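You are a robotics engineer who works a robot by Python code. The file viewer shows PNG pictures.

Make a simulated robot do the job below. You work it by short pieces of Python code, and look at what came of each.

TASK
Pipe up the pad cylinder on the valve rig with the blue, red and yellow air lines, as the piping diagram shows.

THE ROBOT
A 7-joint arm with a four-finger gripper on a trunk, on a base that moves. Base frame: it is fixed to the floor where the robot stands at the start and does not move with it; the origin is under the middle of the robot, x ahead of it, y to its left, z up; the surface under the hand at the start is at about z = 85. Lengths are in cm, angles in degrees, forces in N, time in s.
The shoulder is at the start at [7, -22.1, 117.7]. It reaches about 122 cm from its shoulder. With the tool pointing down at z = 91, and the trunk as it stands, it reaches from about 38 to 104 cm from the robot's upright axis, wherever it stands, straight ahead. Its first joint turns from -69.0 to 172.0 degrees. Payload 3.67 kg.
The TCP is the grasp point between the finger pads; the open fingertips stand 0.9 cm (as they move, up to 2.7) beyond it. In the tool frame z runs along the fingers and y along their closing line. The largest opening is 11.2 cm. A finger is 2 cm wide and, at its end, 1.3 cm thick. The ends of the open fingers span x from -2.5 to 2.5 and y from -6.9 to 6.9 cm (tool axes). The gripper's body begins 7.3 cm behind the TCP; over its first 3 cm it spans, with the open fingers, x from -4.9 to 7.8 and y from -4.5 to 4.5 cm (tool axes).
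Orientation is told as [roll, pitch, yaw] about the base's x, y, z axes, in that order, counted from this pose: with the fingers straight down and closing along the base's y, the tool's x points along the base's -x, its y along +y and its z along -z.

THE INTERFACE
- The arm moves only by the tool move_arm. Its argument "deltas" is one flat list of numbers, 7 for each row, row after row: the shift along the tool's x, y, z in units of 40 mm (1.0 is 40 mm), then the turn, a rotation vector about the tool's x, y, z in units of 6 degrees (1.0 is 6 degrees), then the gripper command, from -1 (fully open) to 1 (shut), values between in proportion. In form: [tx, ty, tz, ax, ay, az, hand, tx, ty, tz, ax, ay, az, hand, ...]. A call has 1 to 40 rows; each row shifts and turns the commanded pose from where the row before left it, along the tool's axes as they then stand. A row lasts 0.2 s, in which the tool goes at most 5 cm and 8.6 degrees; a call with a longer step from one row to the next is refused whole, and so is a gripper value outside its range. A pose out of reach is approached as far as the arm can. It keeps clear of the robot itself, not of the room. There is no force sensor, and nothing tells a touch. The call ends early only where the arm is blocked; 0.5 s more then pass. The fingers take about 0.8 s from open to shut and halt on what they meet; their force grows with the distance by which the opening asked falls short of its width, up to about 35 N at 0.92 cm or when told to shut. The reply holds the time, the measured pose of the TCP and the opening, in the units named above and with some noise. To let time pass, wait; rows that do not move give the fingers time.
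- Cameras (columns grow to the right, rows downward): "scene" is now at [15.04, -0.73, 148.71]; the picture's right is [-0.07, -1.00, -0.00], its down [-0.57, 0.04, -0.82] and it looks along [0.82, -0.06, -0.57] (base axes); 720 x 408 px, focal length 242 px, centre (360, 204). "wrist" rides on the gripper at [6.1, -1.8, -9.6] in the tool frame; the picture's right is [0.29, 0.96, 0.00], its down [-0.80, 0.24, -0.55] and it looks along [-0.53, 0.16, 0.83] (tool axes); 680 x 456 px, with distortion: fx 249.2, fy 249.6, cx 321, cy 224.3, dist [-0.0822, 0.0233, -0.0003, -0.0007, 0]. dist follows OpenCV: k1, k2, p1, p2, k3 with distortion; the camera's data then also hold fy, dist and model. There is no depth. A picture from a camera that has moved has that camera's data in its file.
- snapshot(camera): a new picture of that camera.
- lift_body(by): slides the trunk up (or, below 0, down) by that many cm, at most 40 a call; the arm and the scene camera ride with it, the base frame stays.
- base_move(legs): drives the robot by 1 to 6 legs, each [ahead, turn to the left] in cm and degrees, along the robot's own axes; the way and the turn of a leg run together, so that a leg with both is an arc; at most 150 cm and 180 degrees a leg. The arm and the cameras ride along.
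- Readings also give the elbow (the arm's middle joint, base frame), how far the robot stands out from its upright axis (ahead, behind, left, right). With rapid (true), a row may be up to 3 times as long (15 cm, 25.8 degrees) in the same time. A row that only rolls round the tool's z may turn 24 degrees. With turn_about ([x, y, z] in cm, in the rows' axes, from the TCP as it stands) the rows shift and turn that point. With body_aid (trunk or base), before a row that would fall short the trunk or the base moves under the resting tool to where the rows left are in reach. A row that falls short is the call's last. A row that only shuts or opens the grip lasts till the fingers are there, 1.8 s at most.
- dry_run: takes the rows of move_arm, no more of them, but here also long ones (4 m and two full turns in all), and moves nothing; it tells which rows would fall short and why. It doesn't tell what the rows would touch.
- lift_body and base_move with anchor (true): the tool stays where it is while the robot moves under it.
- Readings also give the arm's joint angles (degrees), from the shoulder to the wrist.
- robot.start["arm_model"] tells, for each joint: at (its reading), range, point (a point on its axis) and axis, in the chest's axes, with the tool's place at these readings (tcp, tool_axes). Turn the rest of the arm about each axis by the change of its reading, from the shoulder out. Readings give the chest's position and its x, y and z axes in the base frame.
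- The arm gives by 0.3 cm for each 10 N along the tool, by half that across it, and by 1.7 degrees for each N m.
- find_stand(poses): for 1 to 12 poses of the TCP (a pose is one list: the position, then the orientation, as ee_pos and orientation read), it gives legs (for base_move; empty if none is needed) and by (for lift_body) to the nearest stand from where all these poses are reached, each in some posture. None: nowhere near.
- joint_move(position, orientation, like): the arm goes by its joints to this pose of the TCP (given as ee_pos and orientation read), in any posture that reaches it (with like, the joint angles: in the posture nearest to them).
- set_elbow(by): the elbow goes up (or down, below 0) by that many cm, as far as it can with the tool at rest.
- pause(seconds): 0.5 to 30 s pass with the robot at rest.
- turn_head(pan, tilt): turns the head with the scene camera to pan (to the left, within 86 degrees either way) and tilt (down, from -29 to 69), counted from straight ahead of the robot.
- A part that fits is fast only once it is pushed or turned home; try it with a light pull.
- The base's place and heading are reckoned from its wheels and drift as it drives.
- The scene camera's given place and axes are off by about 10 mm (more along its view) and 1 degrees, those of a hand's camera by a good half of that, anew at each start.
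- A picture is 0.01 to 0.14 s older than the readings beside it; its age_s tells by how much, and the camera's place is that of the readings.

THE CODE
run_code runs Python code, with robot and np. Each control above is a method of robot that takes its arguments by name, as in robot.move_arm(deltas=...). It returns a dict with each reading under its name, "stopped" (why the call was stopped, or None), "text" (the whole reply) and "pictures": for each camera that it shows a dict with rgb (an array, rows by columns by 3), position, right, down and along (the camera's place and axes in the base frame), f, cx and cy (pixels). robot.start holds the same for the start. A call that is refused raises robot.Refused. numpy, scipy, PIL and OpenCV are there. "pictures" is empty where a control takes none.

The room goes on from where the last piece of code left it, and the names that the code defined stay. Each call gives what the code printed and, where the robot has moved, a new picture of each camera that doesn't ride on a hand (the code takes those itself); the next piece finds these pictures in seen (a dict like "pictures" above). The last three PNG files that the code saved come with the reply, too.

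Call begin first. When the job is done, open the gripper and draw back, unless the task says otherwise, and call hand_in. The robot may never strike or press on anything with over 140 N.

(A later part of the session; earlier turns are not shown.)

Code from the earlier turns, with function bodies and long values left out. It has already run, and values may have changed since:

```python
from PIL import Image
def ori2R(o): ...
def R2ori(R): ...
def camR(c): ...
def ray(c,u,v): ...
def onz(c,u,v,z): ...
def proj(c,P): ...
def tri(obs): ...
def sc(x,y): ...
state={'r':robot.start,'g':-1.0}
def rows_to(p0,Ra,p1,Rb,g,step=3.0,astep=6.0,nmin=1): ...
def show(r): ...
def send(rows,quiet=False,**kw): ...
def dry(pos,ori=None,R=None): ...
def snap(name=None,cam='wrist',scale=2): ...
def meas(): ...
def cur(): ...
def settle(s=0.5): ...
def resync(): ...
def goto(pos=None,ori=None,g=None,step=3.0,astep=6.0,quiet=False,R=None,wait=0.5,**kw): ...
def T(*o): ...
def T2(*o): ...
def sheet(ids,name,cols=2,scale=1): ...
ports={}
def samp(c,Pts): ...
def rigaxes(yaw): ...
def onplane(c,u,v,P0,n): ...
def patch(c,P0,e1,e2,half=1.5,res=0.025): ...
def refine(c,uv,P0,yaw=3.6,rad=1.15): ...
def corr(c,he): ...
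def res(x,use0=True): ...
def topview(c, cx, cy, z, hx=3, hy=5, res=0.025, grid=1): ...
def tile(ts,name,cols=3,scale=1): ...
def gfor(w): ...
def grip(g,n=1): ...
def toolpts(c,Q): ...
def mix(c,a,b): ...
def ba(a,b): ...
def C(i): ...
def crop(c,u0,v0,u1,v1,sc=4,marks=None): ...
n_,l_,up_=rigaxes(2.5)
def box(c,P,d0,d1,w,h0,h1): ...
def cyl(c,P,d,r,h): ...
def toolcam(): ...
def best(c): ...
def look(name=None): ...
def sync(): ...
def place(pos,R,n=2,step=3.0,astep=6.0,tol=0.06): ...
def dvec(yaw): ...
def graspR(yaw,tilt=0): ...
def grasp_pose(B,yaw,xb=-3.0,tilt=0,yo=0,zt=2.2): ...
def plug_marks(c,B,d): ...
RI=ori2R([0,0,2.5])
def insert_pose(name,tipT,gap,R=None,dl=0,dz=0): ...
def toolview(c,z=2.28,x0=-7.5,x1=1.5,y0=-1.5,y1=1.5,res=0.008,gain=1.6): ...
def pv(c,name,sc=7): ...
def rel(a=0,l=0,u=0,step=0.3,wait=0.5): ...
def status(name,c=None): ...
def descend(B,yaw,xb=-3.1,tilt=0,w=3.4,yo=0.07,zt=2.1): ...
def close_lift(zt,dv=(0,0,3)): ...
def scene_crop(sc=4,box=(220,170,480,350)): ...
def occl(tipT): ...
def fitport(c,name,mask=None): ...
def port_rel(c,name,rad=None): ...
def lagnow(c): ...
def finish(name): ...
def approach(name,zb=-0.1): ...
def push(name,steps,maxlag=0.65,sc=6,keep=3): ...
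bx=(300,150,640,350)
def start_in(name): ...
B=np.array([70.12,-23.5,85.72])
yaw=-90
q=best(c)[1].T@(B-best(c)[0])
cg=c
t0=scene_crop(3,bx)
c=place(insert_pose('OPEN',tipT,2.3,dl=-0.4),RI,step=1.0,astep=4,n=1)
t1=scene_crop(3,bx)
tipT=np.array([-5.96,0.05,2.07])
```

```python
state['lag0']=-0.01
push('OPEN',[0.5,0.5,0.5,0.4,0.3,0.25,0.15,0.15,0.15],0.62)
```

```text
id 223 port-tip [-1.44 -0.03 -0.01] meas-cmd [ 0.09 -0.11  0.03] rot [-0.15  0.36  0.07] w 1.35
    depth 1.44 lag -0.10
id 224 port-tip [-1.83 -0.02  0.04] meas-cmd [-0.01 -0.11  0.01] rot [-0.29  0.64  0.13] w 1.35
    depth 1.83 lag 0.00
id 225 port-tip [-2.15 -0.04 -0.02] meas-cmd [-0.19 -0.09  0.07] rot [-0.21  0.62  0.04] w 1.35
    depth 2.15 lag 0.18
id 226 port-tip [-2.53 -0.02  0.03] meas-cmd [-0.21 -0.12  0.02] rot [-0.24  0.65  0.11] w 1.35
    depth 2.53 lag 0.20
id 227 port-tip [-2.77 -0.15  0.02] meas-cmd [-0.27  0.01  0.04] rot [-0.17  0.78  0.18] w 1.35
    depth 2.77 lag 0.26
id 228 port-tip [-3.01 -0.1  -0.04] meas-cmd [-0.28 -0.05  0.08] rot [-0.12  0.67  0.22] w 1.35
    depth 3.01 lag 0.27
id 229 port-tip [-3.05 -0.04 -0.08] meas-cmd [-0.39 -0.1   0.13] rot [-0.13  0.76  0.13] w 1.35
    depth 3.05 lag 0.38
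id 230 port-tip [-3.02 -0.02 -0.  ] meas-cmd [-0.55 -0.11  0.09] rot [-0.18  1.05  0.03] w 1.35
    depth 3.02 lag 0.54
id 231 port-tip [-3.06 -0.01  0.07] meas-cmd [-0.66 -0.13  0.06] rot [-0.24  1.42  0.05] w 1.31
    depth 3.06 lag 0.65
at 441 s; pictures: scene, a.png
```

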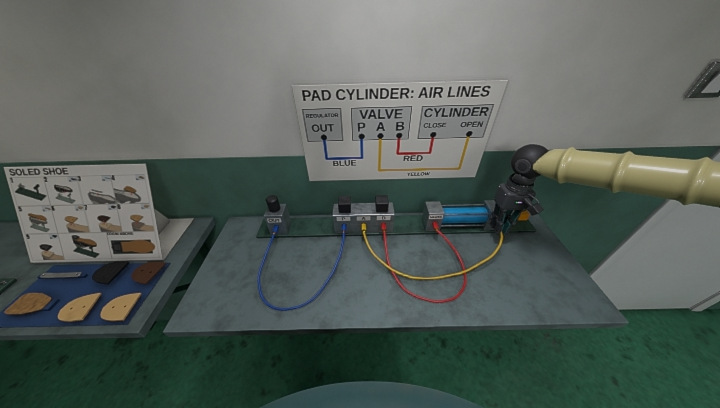

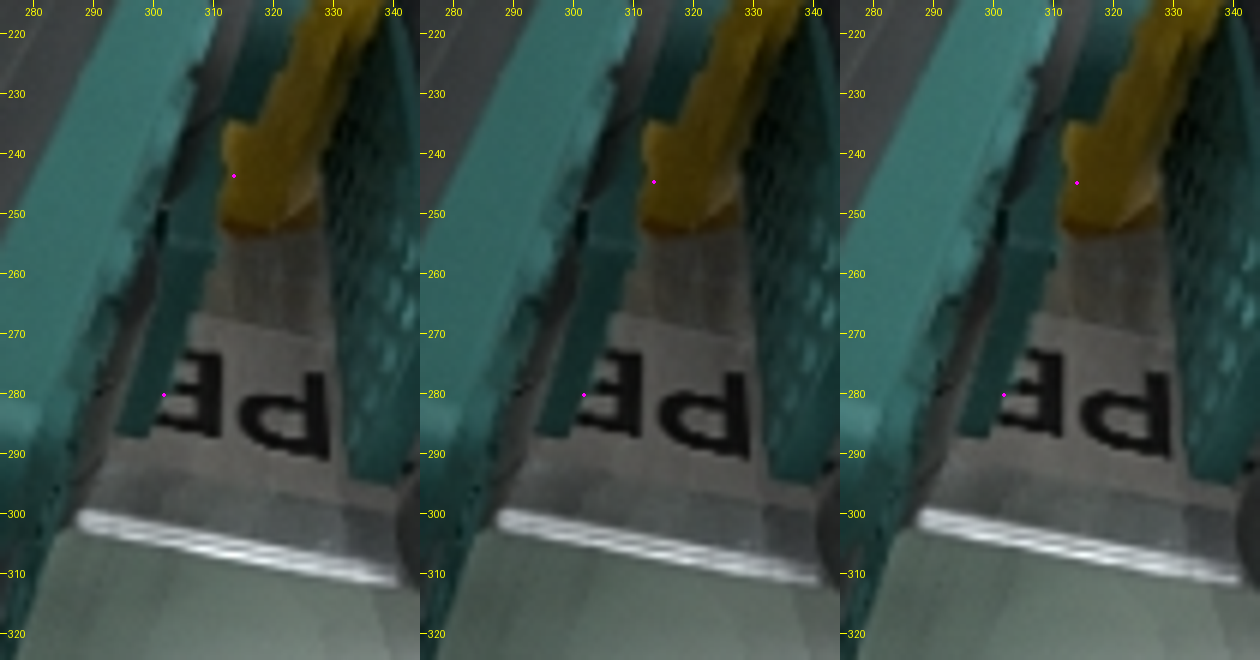

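```python
finish('OPEN')
ts=[]
goto([78,-20,105],R=graspR(45),g=-1,wait=0,quiet=True)
Rv=graspR(92.5)
insp=[]
for n in ['OPEN','CLOSE','B','A','P','OUT']:
    P=ports[n]-n_*3.3-l_*4.0; P[2]=103.5
    t=dry(P,R=Rv)
    if 'every row' not in t: print(n,t); continue
    goto(P,R=Rv,quiet=True); c=snap(); insp.append((n,c))
    ts.append(topview(C(c),ports[n][0]-2,ports[n][1],89.98,3,3,0.014))
tile(ts,'b.png',3)
```

```text
id 232 port-tip [-3.06 -0.01  0.07] meas-cmd [-0.66 -0.13  0.06] rot [-0.24  1.42  0.05] w 1.31
id 233 port-tip [-3.   -0.01  0.14] meas-cmd [ 0.17 -0.15 -0.1 ] rot [-0.05  0.61  0.27] w 1.31
   pull lag -0.17894307320731528
id 234 port-tip [-3.08 -0.07  0.14] meas-cmd [-0.49 -0.06 -0.03] rot [-0.29  1.2   0.03] w 1.31
   push lag 0.4836267689958585
grip 0.375 -> 3.48
at 466 s; pictures: scene, a.png, b.png
```

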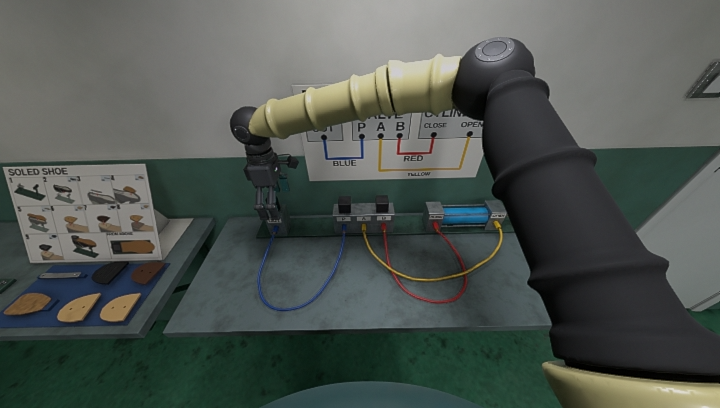

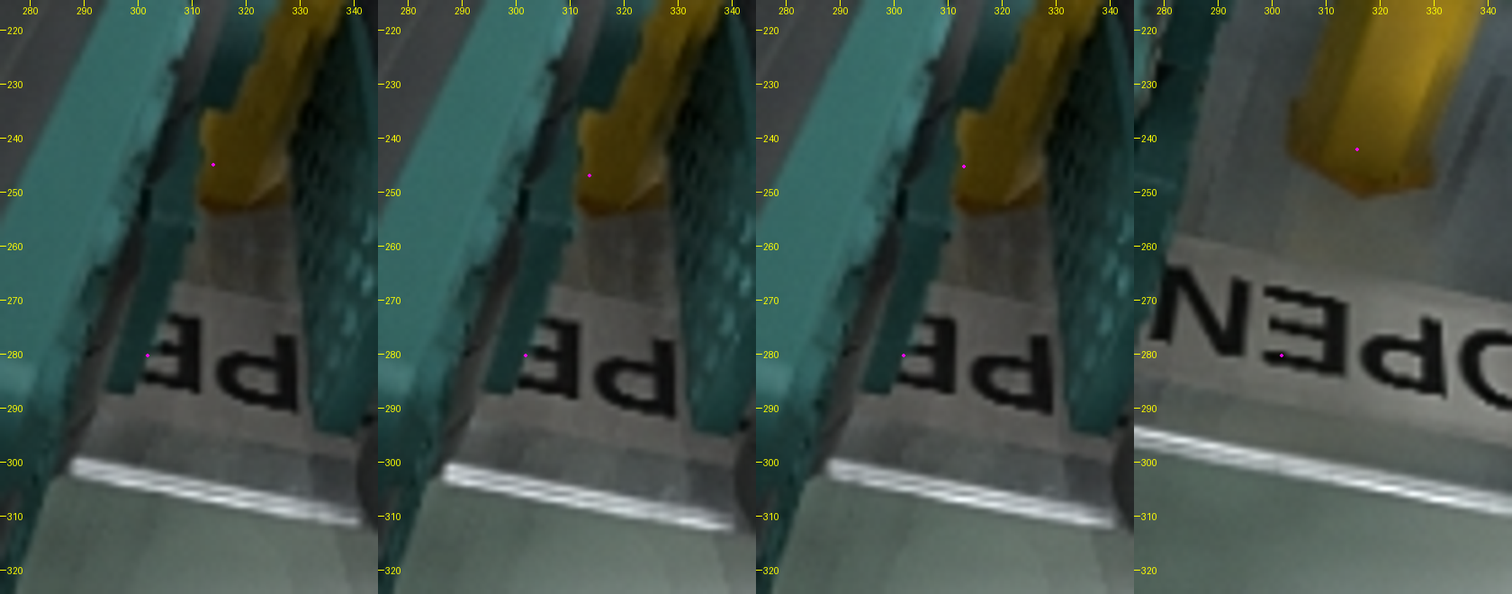

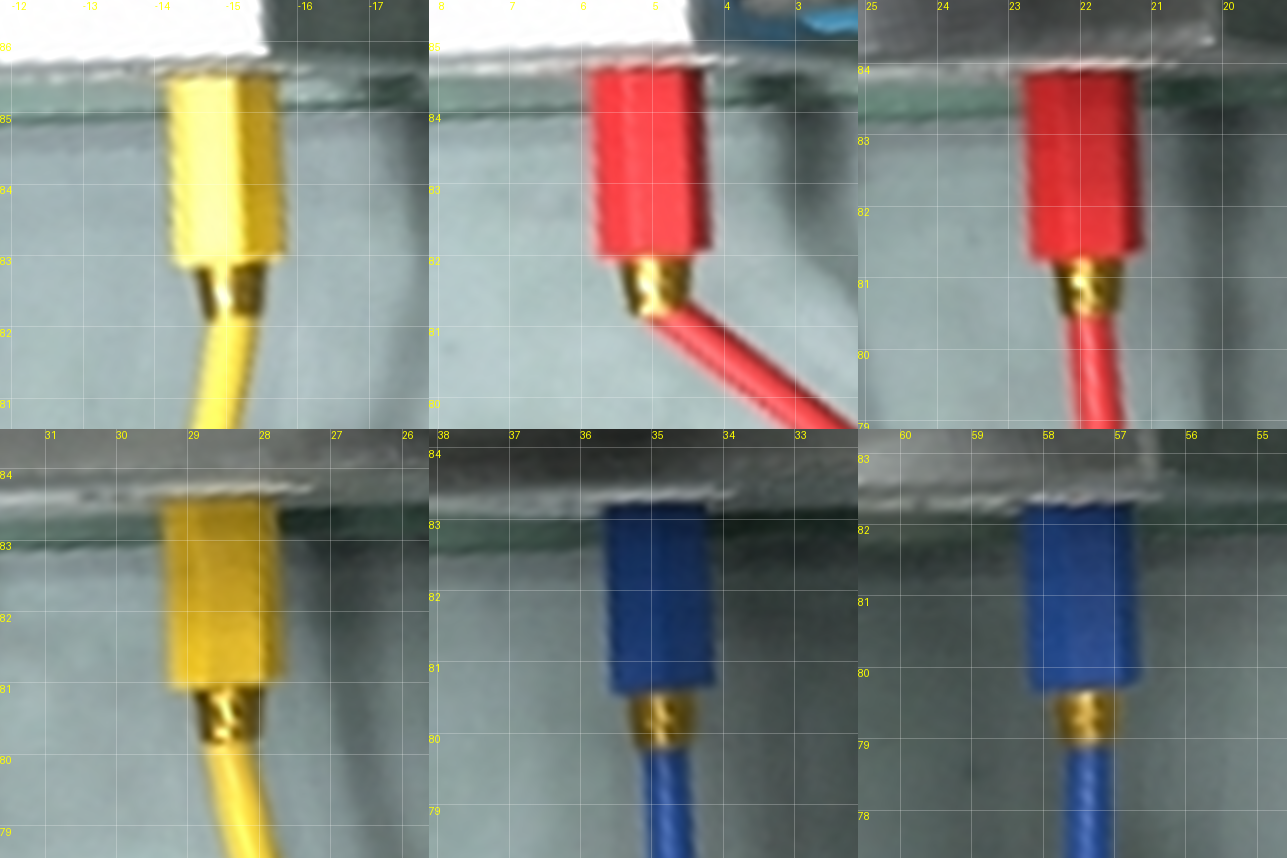

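```python
goto([72,50,108],R=graspR(45),wait=0,quiet=True)
goto([70,3,100],R=graspR(2.5)); c=snap('a.png')
tile([topview(C(c),72,4,86,13,16,0.03,2)],'b.png',1)
```

```text
t 473.0 pos [70.11, 2.88, 99.81] ori [-0.3, 0.2, 2.8] w 11.21 J [139.3, 50.7, 37.5, 129.3, -72.6, -65.1, 59.4] stop None
   err [ 0.11 -0.12 -0.19] [-0.31  0.19  0.3 ]
at 473 s; pictures: scene, a.png, b.png
```

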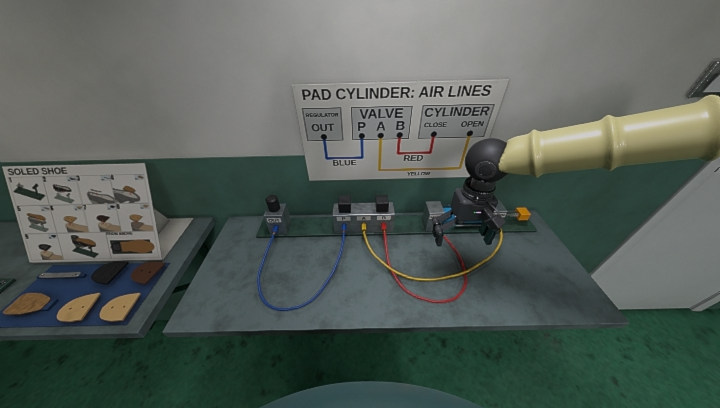

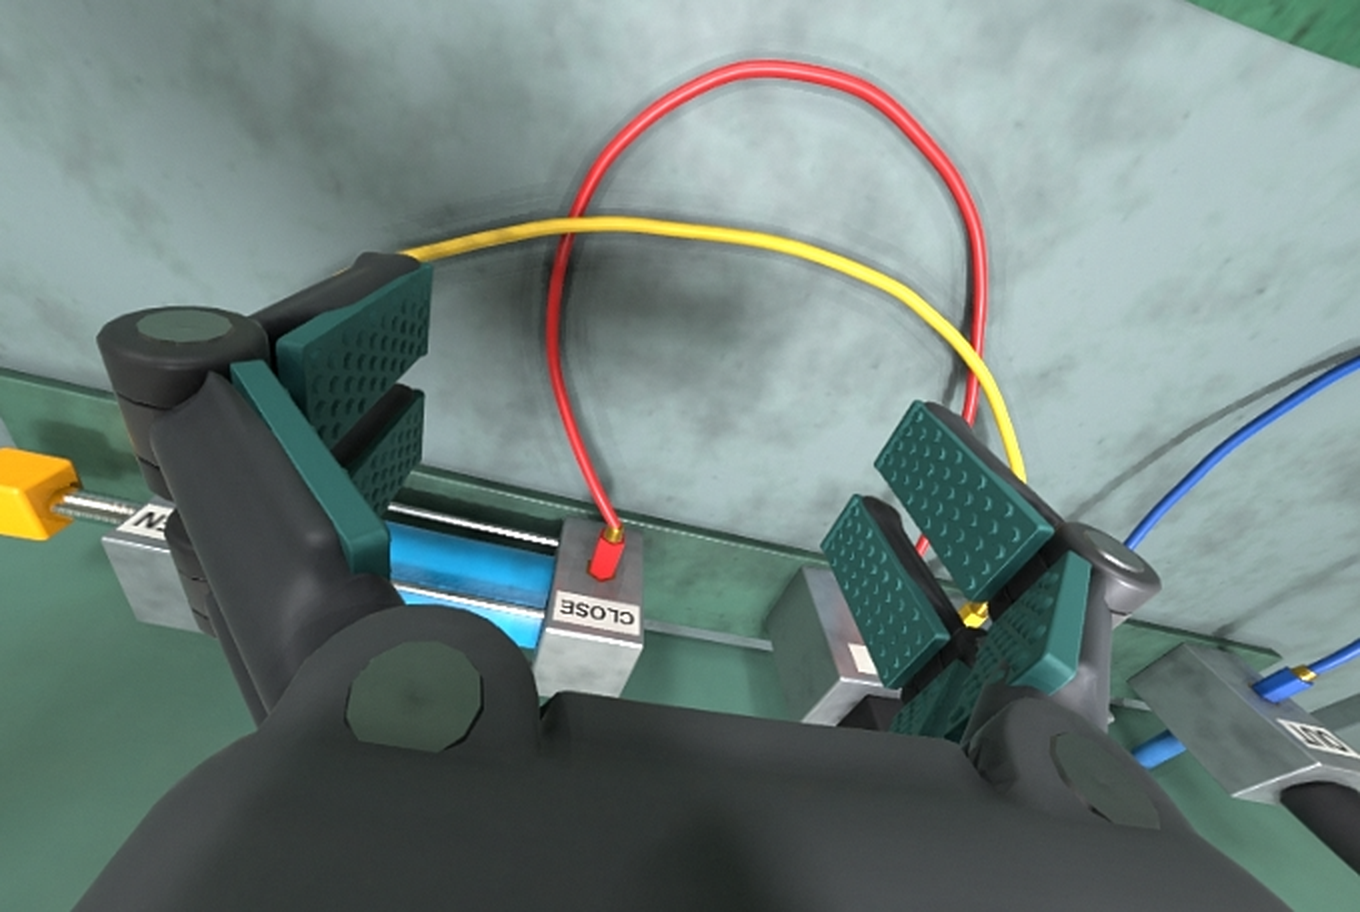

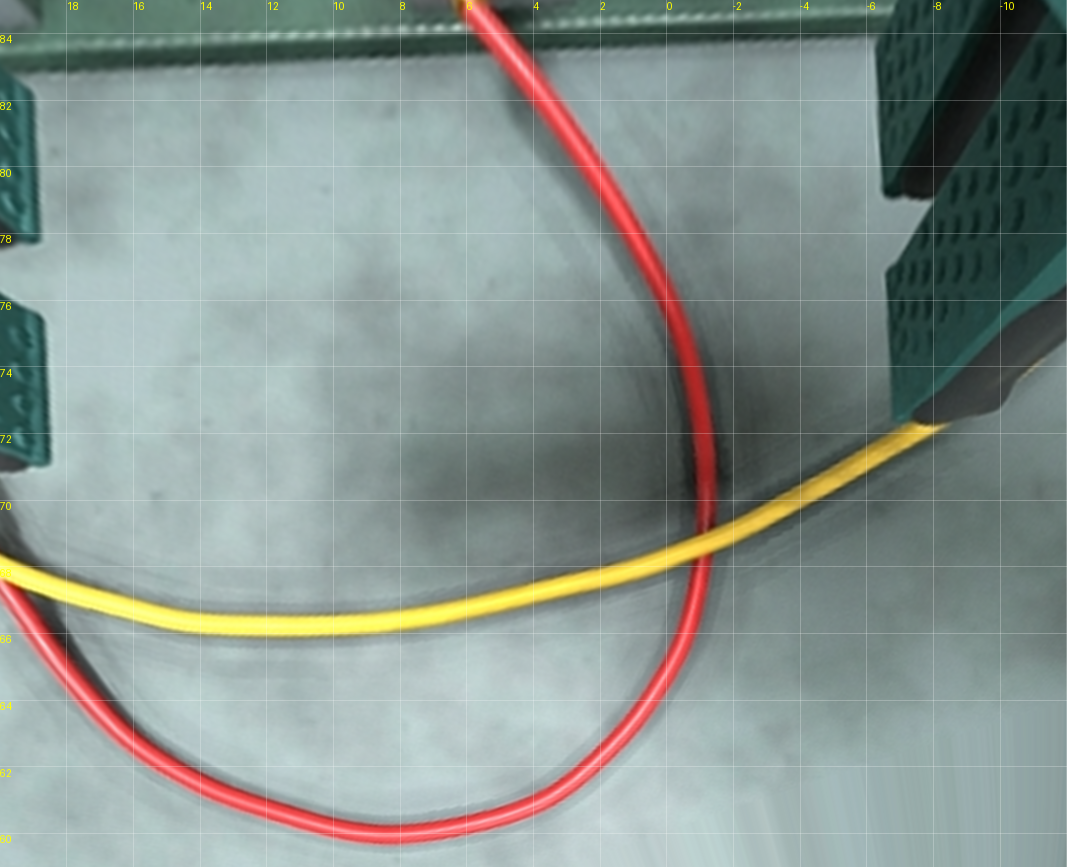

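```python
sync()
goto([74.8,-4.2,97],R=RI,g=gfor(0.2),quiet=True); grip(gfor(0.2))
c=place([74.8,-4.2,91],RI,n=1,step=1.5)
c=place([74.8,-4.2,88.05],RI,n=1,step=0.7); t0=scene_crop(3,bx)
goto([74.0,3.6,88.05],step=0.5,quiet=True); t1=scene_crop(3,bx)
goto([74.0,1.5,88.3],step=0.3,quiet=True,wait=0)
goto([73,0,99],step=1.5,quiet=True); t2=scene_crop(3,bx)
goto([70,3,100],g=-1,quiet=True); grip(-1)
c=snap('b.png')
tile([t0,t1,t2],'a.png',1,0.8)
```

```text
grip 0.9642857142857143 -> 0.0
at [74.74 -4.21 91.19] [0.11 0.03 2.44] err [-0.06 -0.01  0.19] [ 0.1   0.04 -0.06] w 0.0 J [132.3, 54.8, 32.2, 122.5, -80.1, -60.6, 52.1] id 244
at [74.85 -4.24 88.07] [0.17 0.02 2.4 ] err [ 0.05 -0.04  0.02] [ 0.16  0.03 -0.1 ] w 0.0 J [129.3, 53.9, 31.5, 122.0, -82.5, -58.0, 53.3] id 245
grip -1 -> 11.21
at 491 s; pictures: scene, b.png, a.png
```

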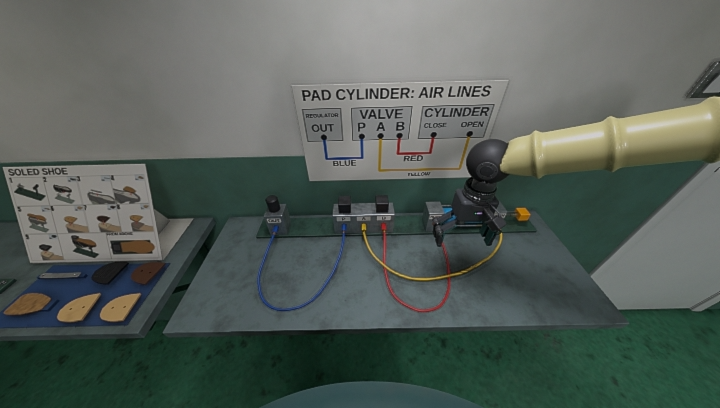

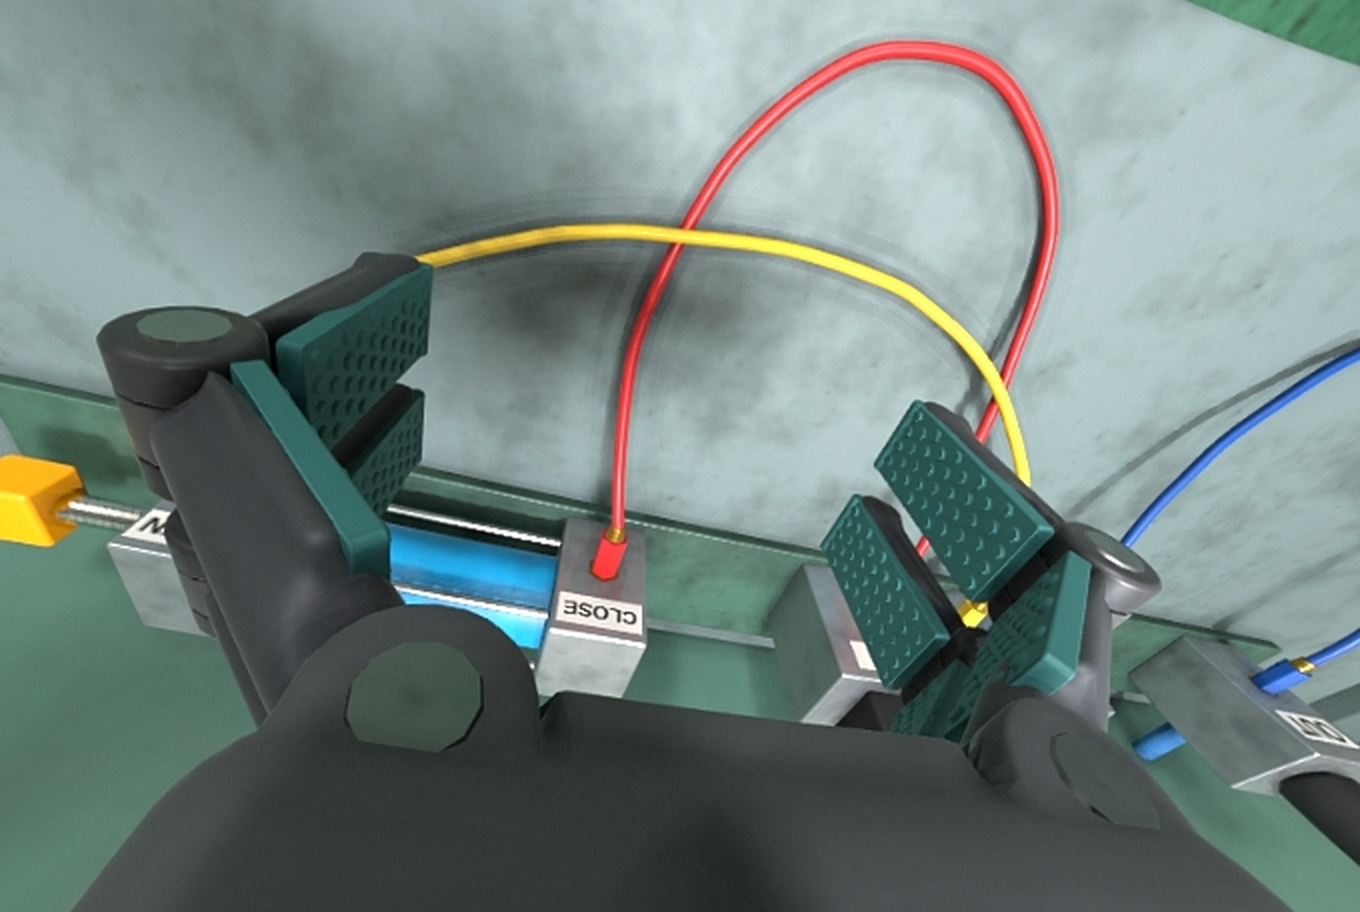

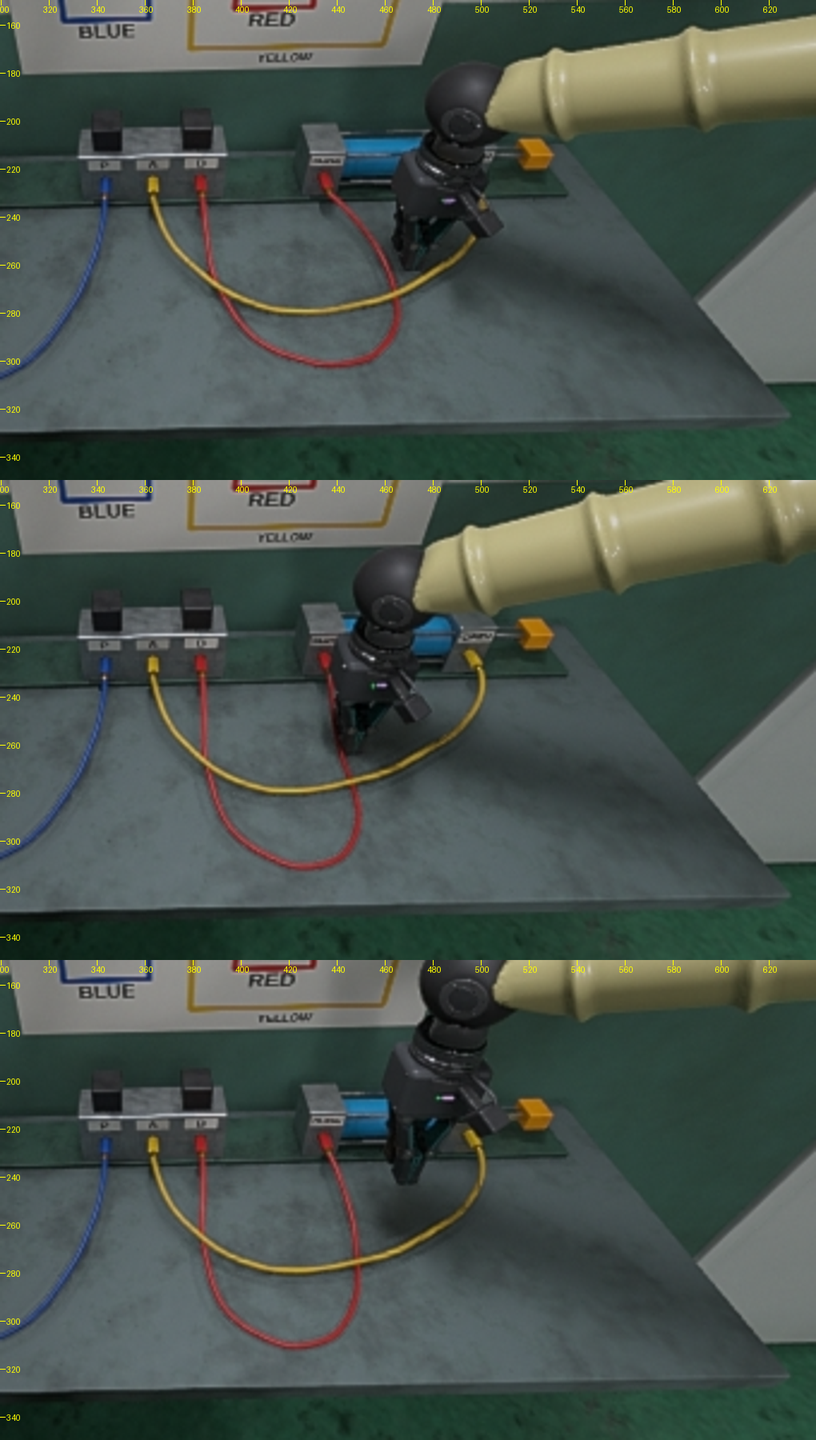

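```python
ts=[]
goto([76,-12,106],R=graspR(45),wait=0,quiet=True)
for n in ['OPEN','CLOSE','B','A','P','OUT']:
    P=ports[n]-n_*3.3-l_*4.0; P[2]=104.5
    goto(P,R=Rv,quiet=True); c=snap()
    ts.append(topview(C(c),ports[n][0]-2,ports[n][1],89.98,3,3,0.014))
tile(ts,'a.png',3)
goto([70,45,113],R=graspR(45),wait=0,quiet=True)
goto([66,-18,122],R=graspR(0))
settle(2)
cs=snap(None,'scene'); Image.fromarray(cs['rgb']).crop((230,70,560,340)).resize((1320,1080),Image.LANCZOS).save('b.png')
```

```text
t 513.8 pos [65.85, -18.04, 121.75] ori [-0.2, 0.0, -0.1] w 11.21 J [158.1, 77.6, 48.6, 119.5, -66.4, -106.4, 41.9] stop None
   err [-0.15 -0.04 -0.25] [-0.2  0.  -0.1]
at 516 s; pictures: scene, a.png, b.png
```

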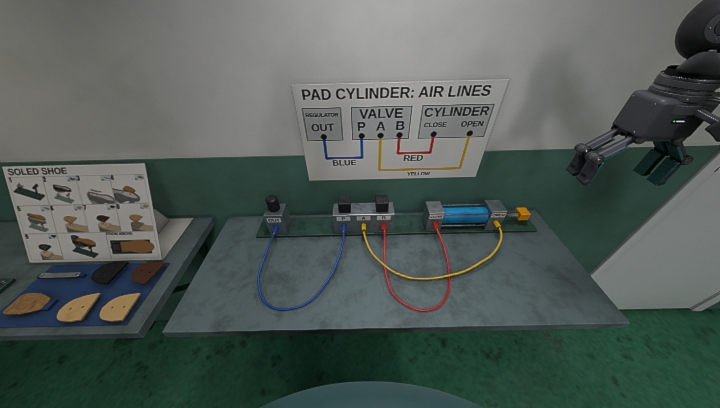

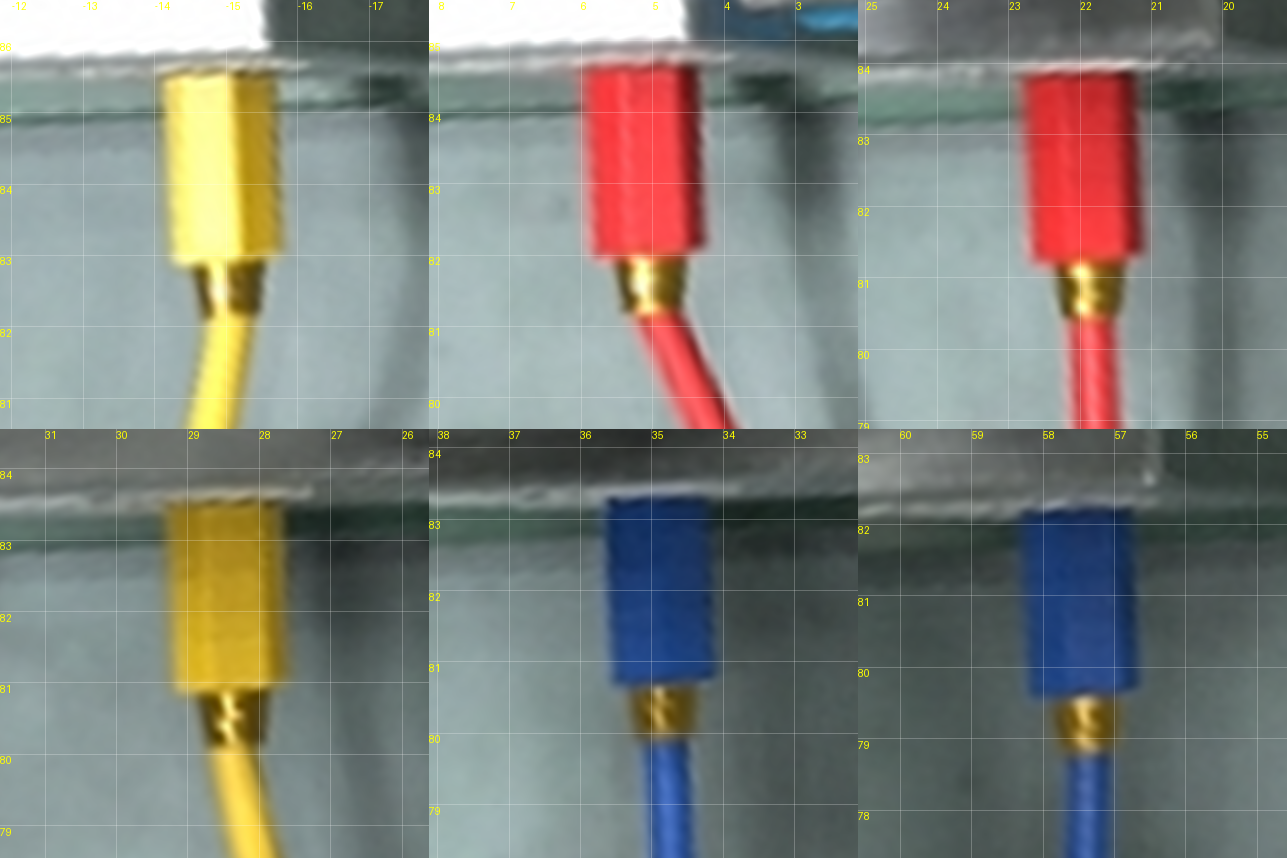

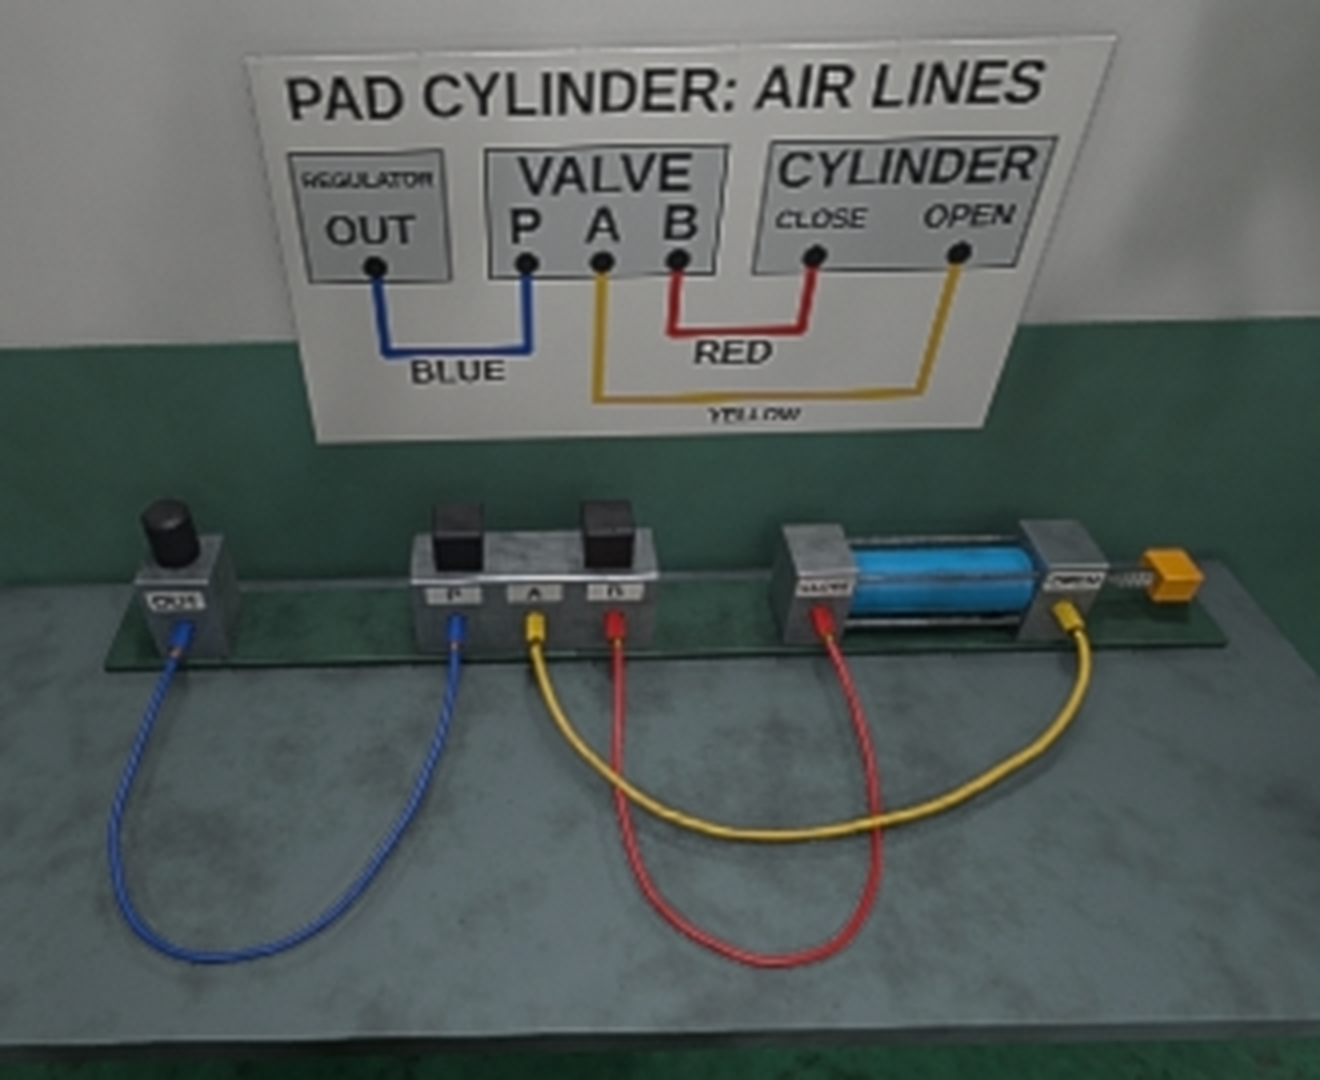

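Request:
hand_in()

```text
Handed in.
```

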